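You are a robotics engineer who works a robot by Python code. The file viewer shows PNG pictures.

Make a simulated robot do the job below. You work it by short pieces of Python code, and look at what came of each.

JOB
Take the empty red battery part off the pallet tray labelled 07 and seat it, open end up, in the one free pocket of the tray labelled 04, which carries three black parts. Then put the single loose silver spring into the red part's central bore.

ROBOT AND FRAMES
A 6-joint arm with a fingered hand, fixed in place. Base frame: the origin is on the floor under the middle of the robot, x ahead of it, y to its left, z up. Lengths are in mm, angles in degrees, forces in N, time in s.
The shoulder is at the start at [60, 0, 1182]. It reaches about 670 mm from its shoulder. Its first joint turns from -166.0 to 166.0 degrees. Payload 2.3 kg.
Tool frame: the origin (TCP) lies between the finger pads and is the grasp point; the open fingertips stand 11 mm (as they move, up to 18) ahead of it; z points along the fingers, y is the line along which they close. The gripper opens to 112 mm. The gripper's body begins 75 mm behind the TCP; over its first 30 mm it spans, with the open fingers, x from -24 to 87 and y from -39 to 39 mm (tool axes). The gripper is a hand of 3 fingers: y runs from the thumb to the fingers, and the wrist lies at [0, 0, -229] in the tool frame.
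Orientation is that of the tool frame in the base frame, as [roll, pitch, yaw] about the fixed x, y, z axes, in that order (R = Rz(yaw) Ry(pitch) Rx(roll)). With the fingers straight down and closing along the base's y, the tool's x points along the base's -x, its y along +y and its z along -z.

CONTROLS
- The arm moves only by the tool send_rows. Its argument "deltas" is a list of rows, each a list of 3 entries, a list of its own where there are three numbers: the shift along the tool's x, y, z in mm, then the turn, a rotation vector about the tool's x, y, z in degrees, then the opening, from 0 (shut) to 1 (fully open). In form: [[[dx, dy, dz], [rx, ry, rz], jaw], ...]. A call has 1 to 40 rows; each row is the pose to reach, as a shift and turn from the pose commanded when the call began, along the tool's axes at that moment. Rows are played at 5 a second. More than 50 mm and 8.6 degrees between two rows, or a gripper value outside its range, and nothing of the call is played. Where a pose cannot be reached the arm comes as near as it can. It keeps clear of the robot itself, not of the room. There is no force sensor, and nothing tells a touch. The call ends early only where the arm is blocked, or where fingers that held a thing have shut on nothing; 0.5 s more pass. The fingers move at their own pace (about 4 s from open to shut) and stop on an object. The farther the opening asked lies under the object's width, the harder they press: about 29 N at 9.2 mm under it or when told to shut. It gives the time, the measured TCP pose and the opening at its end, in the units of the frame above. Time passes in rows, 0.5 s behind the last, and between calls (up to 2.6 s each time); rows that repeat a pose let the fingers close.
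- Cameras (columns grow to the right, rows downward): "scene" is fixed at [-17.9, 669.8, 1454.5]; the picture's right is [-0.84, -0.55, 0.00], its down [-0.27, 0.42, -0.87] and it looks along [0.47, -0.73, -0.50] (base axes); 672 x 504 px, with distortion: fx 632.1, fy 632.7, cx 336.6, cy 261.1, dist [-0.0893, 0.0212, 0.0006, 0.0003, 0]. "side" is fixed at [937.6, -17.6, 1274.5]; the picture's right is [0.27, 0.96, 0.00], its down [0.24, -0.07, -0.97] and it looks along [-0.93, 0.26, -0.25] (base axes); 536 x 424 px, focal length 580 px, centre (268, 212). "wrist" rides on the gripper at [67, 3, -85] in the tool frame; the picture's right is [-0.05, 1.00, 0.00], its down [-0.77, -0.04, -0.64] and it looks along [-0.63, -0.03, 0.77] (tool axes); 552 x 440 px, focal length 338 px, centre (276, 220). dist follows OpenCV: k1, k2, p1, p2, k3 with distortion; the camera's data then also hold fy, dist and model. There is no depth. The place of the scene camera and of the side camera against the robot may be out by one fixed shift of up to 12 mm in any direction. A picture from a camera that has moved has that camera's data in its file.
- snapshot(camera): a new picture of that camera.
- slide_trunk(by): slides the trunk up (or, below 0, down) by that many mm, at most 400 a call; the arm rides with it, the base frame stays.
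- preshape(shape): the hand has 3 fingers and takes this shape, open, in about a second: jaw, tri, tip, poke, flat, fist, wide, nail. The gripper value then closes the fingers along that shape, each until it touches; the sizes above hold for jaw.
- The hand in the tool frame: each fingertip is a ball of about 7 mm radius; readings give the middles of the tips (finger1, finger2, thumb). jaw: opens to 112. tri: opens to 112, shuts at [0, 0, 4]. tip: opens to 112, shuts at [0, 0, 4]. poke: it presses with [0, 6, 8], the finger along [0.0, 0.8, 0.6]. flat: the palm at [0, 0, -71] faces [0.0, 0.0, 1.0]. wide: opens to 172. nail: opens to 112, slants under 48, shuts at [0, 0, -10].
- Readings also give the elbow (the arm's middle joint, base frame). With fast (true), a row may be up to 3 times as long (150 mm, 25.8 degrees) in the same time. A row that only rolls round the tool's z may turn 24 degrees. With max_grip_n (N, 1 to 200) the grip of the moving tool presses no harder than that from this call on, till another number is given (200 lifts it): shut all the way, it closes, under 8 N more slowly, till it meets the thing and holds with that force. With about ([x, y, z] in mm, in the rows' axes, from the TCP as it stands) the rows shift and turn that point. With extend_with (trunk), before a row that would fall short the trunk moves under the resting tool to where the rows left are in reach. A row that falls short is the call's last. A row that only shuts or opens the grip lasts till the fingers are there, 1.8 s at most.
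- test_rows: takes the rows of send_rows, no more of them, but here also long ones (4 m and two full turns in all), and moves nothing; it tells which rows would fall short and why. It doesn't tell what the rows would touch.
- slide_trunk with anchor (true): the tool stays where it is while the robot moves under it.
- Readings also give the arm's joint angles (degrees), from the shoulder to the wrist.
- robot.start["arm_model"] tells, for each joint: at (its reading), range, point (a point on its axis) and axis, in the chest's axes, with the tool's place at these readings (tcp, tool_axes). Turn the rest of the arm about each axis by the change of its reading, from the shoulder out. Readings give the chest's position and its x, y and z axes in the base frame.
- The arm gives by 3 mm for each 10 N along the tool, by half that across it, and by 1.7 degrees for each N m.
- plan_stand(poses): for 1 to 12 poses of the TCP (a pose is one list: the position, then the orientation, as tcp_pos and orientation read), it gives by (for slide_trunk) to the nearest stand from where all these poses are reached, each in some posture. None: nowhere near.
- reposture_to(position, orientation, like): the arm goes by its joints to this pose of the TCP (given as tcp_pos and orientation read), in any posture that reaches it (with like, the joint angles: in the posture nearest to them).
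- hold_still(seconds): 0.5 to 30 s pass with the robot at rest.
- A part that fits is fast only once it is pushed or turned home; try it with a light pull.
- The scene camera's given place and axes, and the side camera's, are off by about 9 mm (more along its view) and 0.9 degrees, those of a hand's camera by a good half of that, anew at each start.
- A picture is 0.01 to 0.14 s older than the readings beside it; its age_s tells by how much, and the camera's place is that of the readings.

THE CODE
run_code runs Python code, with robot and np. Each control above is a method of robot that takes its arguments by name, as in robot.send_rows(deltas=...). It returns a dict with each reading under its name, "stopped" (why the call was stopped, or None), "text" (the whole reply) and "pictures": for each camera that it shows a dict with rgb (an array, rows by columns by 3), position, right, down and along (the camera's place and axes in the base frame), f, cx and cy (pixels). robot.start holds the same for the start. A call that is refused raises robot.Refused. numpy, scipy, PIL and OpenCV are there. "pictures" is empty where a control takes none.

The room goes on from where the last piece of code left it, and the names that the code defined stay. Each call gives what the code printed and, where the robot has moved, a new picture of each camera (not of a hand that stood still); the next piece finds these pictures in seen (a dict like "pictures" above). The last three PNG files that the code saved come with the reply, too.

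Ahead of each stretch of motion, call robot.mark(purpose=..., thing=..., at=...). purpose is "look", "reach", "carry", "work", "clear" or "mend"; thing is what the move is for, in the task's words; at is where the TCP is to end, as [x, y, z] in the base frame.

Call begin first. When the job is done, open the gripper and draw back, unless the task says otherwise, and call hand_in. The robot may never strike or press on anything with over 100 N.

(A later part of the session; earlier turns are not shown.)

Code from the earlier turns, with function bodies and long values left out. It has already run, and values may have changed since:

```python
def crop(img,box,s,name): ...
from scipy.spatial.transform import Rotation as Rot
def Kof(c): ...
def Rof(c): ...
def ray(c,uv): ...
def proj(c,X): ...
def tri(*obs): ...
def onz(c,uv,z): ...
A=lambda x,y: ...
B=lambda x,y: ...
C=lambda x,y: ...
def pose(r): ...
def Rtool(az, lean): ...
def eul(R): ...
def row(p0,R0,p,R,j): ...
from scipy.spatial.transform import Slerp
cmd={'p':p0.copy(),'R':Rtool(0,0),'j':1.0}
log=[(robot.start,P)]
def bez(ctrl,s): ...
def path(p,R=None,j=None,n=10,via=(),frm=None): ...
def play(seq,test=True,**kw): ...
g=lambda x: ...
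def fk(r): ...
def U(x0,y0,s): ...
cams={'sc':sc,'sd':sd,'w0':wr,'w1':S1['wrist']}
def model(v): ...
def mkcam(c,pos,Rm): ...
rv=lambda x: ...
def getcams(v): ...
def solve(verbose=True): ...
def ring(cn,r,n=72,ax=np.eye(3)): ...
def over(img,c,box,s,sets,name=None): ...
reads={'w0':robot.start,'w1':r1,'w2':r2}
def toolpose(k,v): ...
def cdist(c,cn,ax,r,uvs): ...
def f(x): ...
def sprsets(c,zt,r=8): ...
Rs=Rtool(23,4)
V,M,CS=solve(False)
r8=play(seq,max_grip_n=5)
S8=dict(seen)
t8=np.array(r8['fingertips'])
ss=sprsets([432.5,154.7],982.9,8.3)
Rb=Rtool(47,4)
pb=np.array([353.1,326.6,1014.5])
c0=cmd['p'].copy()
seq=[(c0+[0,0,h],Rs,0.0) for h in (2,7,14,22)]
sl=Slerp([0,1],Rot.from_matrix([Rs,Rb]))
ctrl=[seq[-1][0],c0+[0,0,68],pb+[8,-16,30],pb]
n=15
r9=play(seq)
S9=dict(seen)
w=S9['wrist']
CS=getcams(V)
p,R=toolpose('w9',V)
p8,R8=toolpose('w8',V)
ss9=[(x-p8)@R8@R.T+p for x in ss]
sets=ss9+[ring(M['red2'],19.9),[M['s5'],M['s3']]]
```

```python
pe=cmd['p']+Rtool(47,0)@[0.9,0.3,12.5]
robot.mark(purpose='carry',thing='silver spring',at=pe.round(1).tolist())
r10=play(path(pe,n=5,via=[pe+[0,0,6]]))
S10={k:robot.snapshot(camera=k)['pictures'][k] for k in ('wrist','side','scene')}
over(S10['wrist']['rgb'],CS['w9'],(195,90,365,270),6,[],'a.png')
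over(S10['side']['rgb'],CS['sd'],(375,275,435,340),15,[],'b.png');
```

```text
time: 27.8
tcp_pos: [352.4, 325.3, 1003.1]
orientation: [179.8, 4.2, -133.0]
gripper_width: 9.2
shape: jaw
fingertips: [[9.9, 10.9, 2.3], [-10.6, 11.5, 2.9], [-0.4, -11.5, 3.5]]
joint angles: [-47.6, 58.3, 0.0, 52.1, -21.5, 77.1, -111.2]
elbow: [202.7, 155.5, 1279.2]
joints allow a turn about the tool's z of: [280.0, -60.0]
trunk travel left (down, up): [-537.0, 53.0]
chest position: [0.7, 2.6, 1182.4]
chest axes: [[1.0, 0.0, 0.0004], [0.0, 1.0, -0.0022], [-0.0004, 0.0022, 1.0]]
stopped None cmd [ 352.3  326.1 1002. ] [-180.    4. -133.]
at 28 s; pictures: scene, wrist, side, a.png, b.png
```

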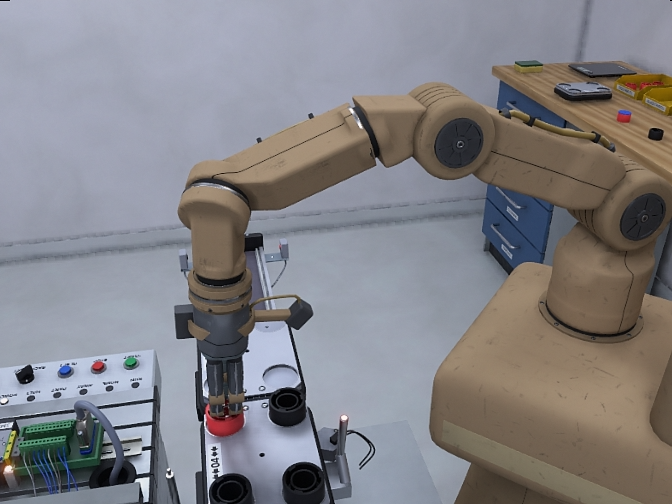

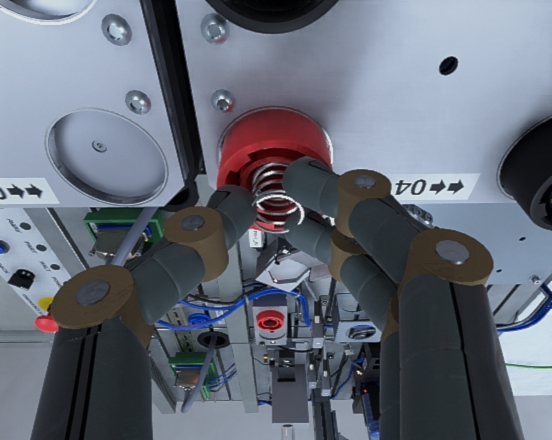

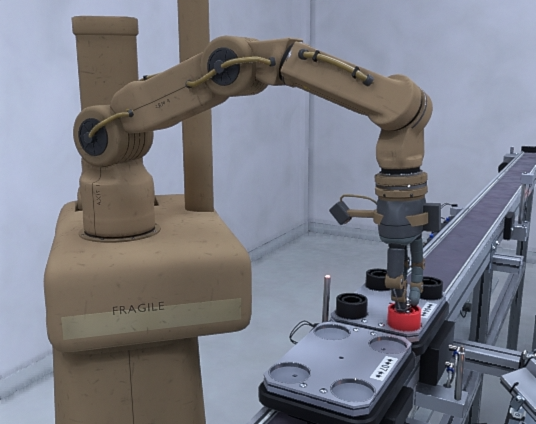

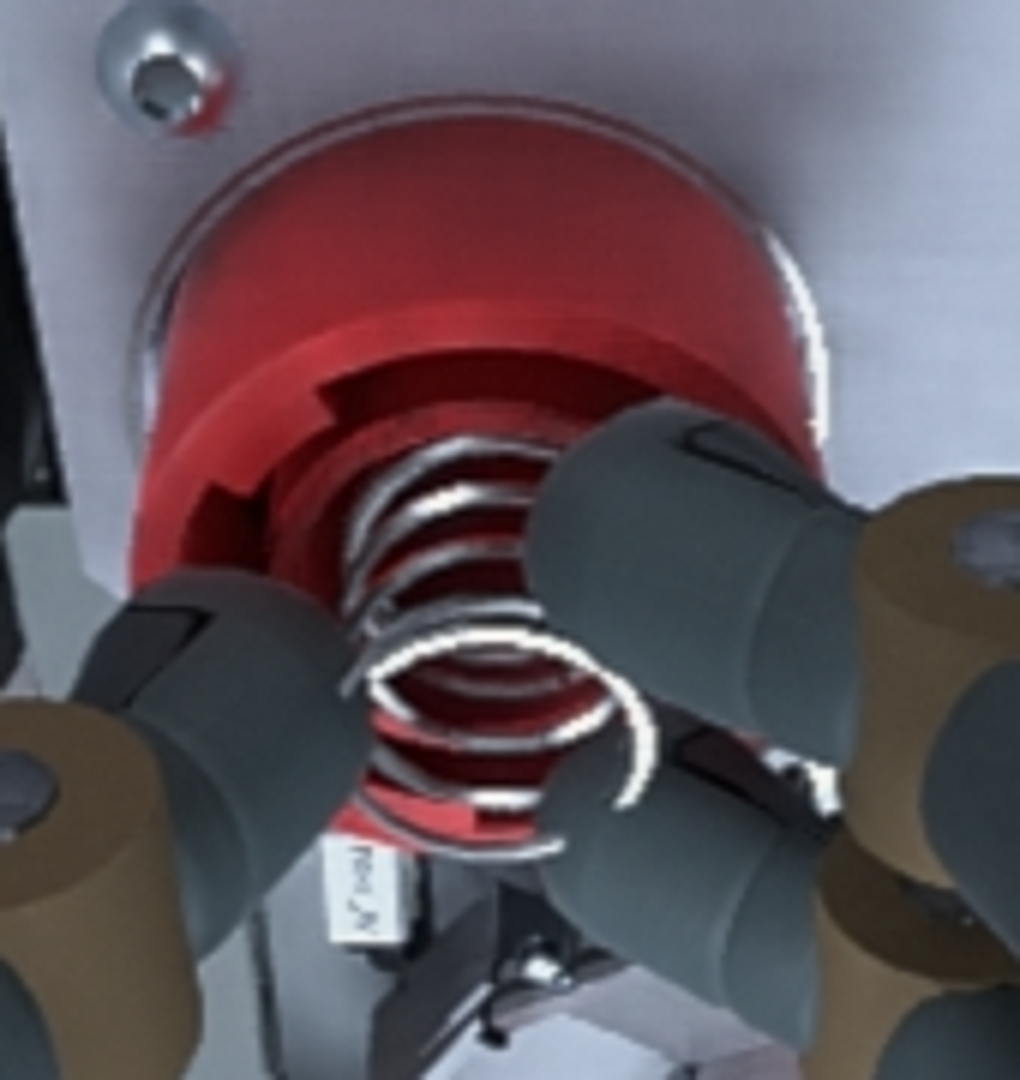

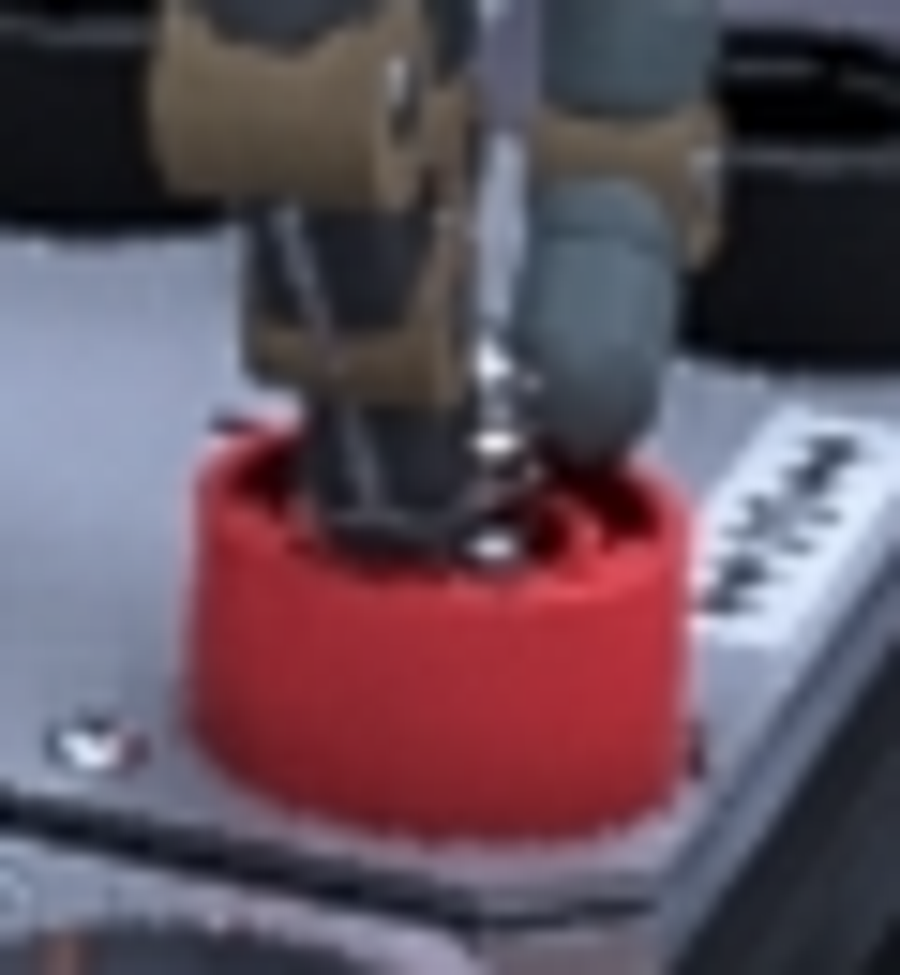

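```python
c0=cmd['p'].copy();pe=c0+[-3,-3,95]
robot.mark(purpose='clear',thing='silver spring',at=pe.round(1).tolist())
seq=[(c0,Rb,0.17)]+path(pe,Rtool(47,6),0.5,n=9,frm={'p':c0,'R':Rb,'j':0.17})
r11=play(seq)
S11={k:robot.snapshot(camera=k)['pictures'][k] for k in ('wrist','side','scene')}
cams['w11']=S11['wrist'];reads['w11']=r11;CS=getcams(V)
u=proj(CS['w11'],M['red2'])[0].astype(int)
over(S11['wrist']['rgb'],CS['w11'],(u[0]-50,u[1]-55,u[0]+50,u[1]+45),10,[],'a.png')
over(S11['side']['rgb'],CS['sd'],(325,260,455,345),9,[ring(M['red2'],19.9)],'b.png')
over(S11['scene']['rgb'],CS['sc'],(195,380,255,445),15,[],'c.png');
```

```text
time: 31.1
tcp_pos: [351.6, 321.0, 1098.3]
orientation: [179.8, 5.8, -133.0]
gripper_width: 55.6
shape: jaw
fingertips: [[10.0, 35.1, 3.7], [-9.7, 34.3, 5.0], [-0.3, -35.8, 4.2]]
joint angles: [-47.6, 50.9, 0.0, 40.9, -30.1, 99.0, -119.8]
elbow: [193.1, 141.5, 1302.9]
joints allow a turn about the tool's z of: [290.0, -50.0]
trunk travel left (down, up): [-537.0, 53.0]
chest position: [0.7, 2.5, 1182.4]
chest axes: [[1.0, 0.0, 0.0004], [0.0, 1.0, -0.0021], [-0.0004, 0.0021, 1.0]]
stopped None cmd [ 349.3  323.1 1097. ] [-180.    6. -133.]
at 31 s; pictures: scene, wrist, side, a.png, b.png, c.png
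```

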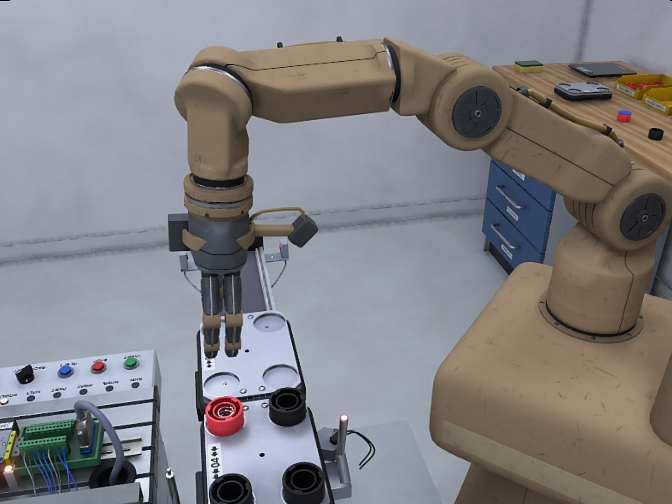

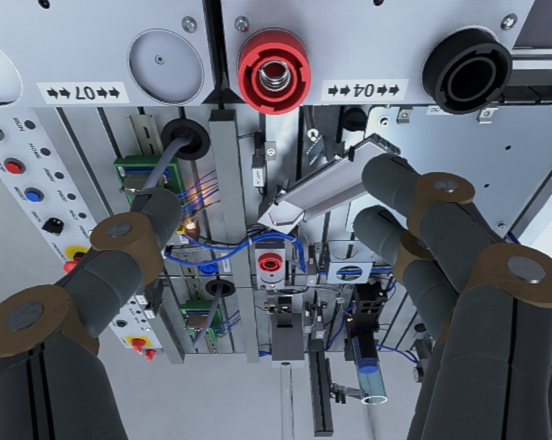

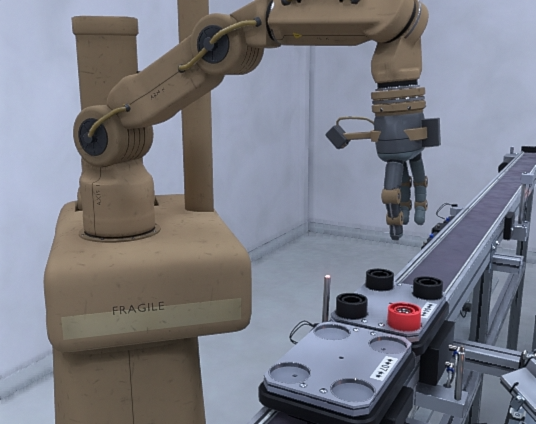

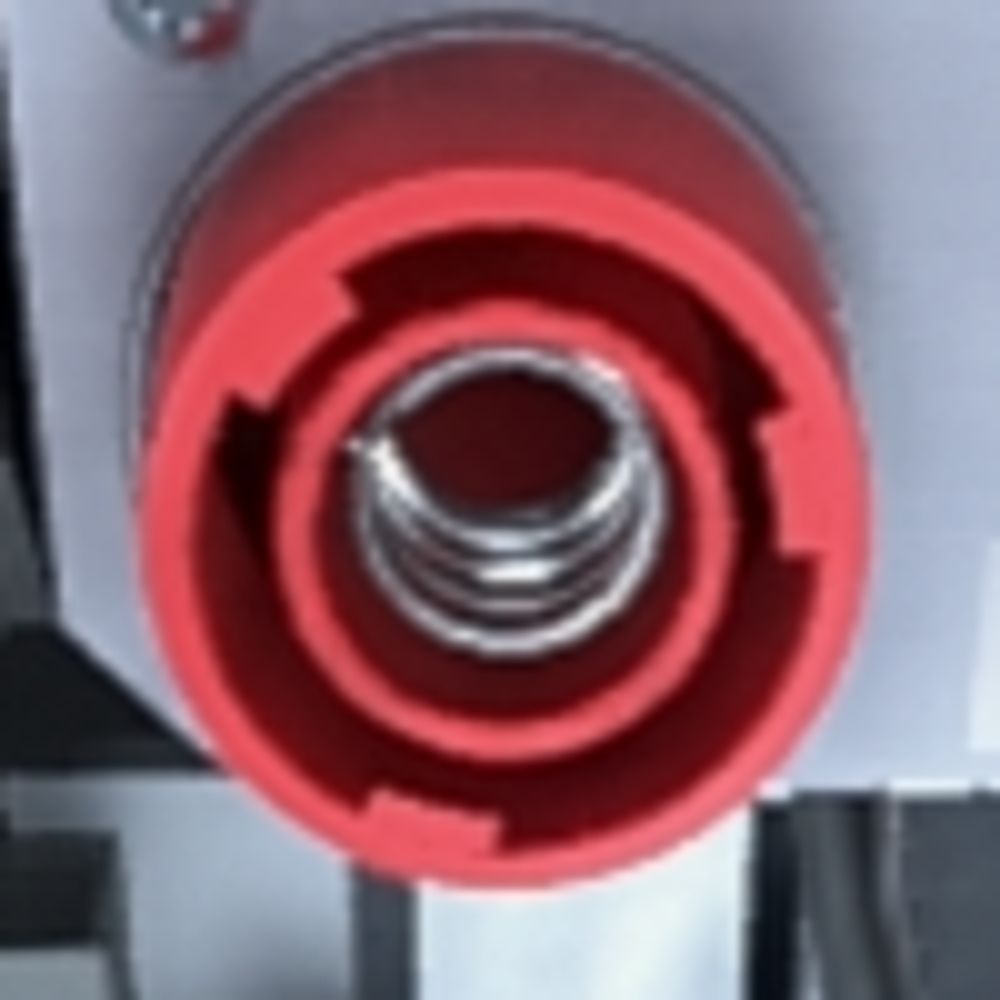

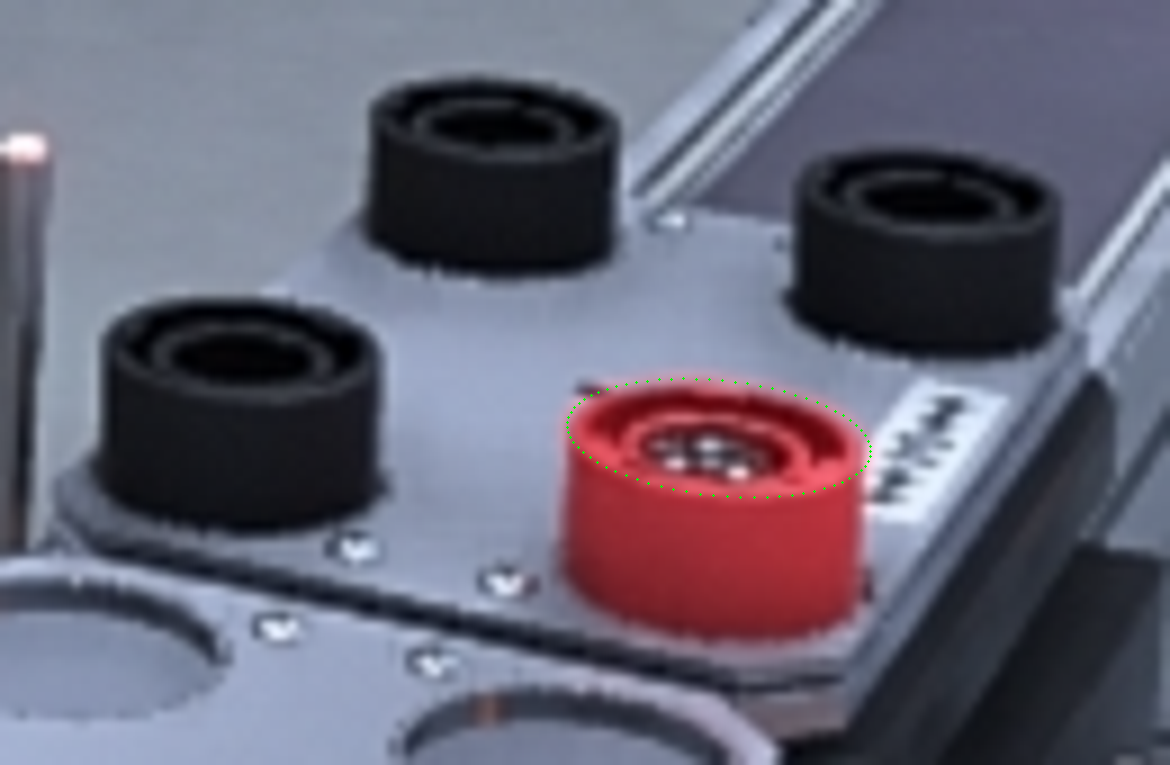

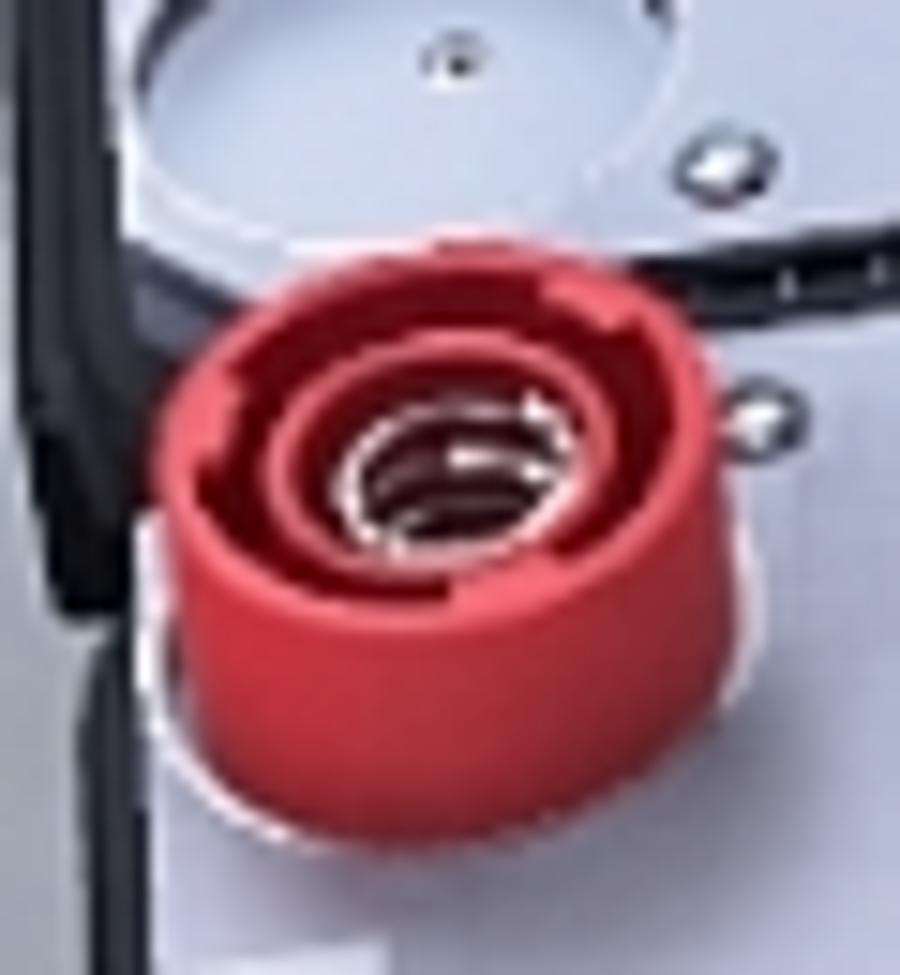

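Request:
hand_in()

```text
Handed in.
```

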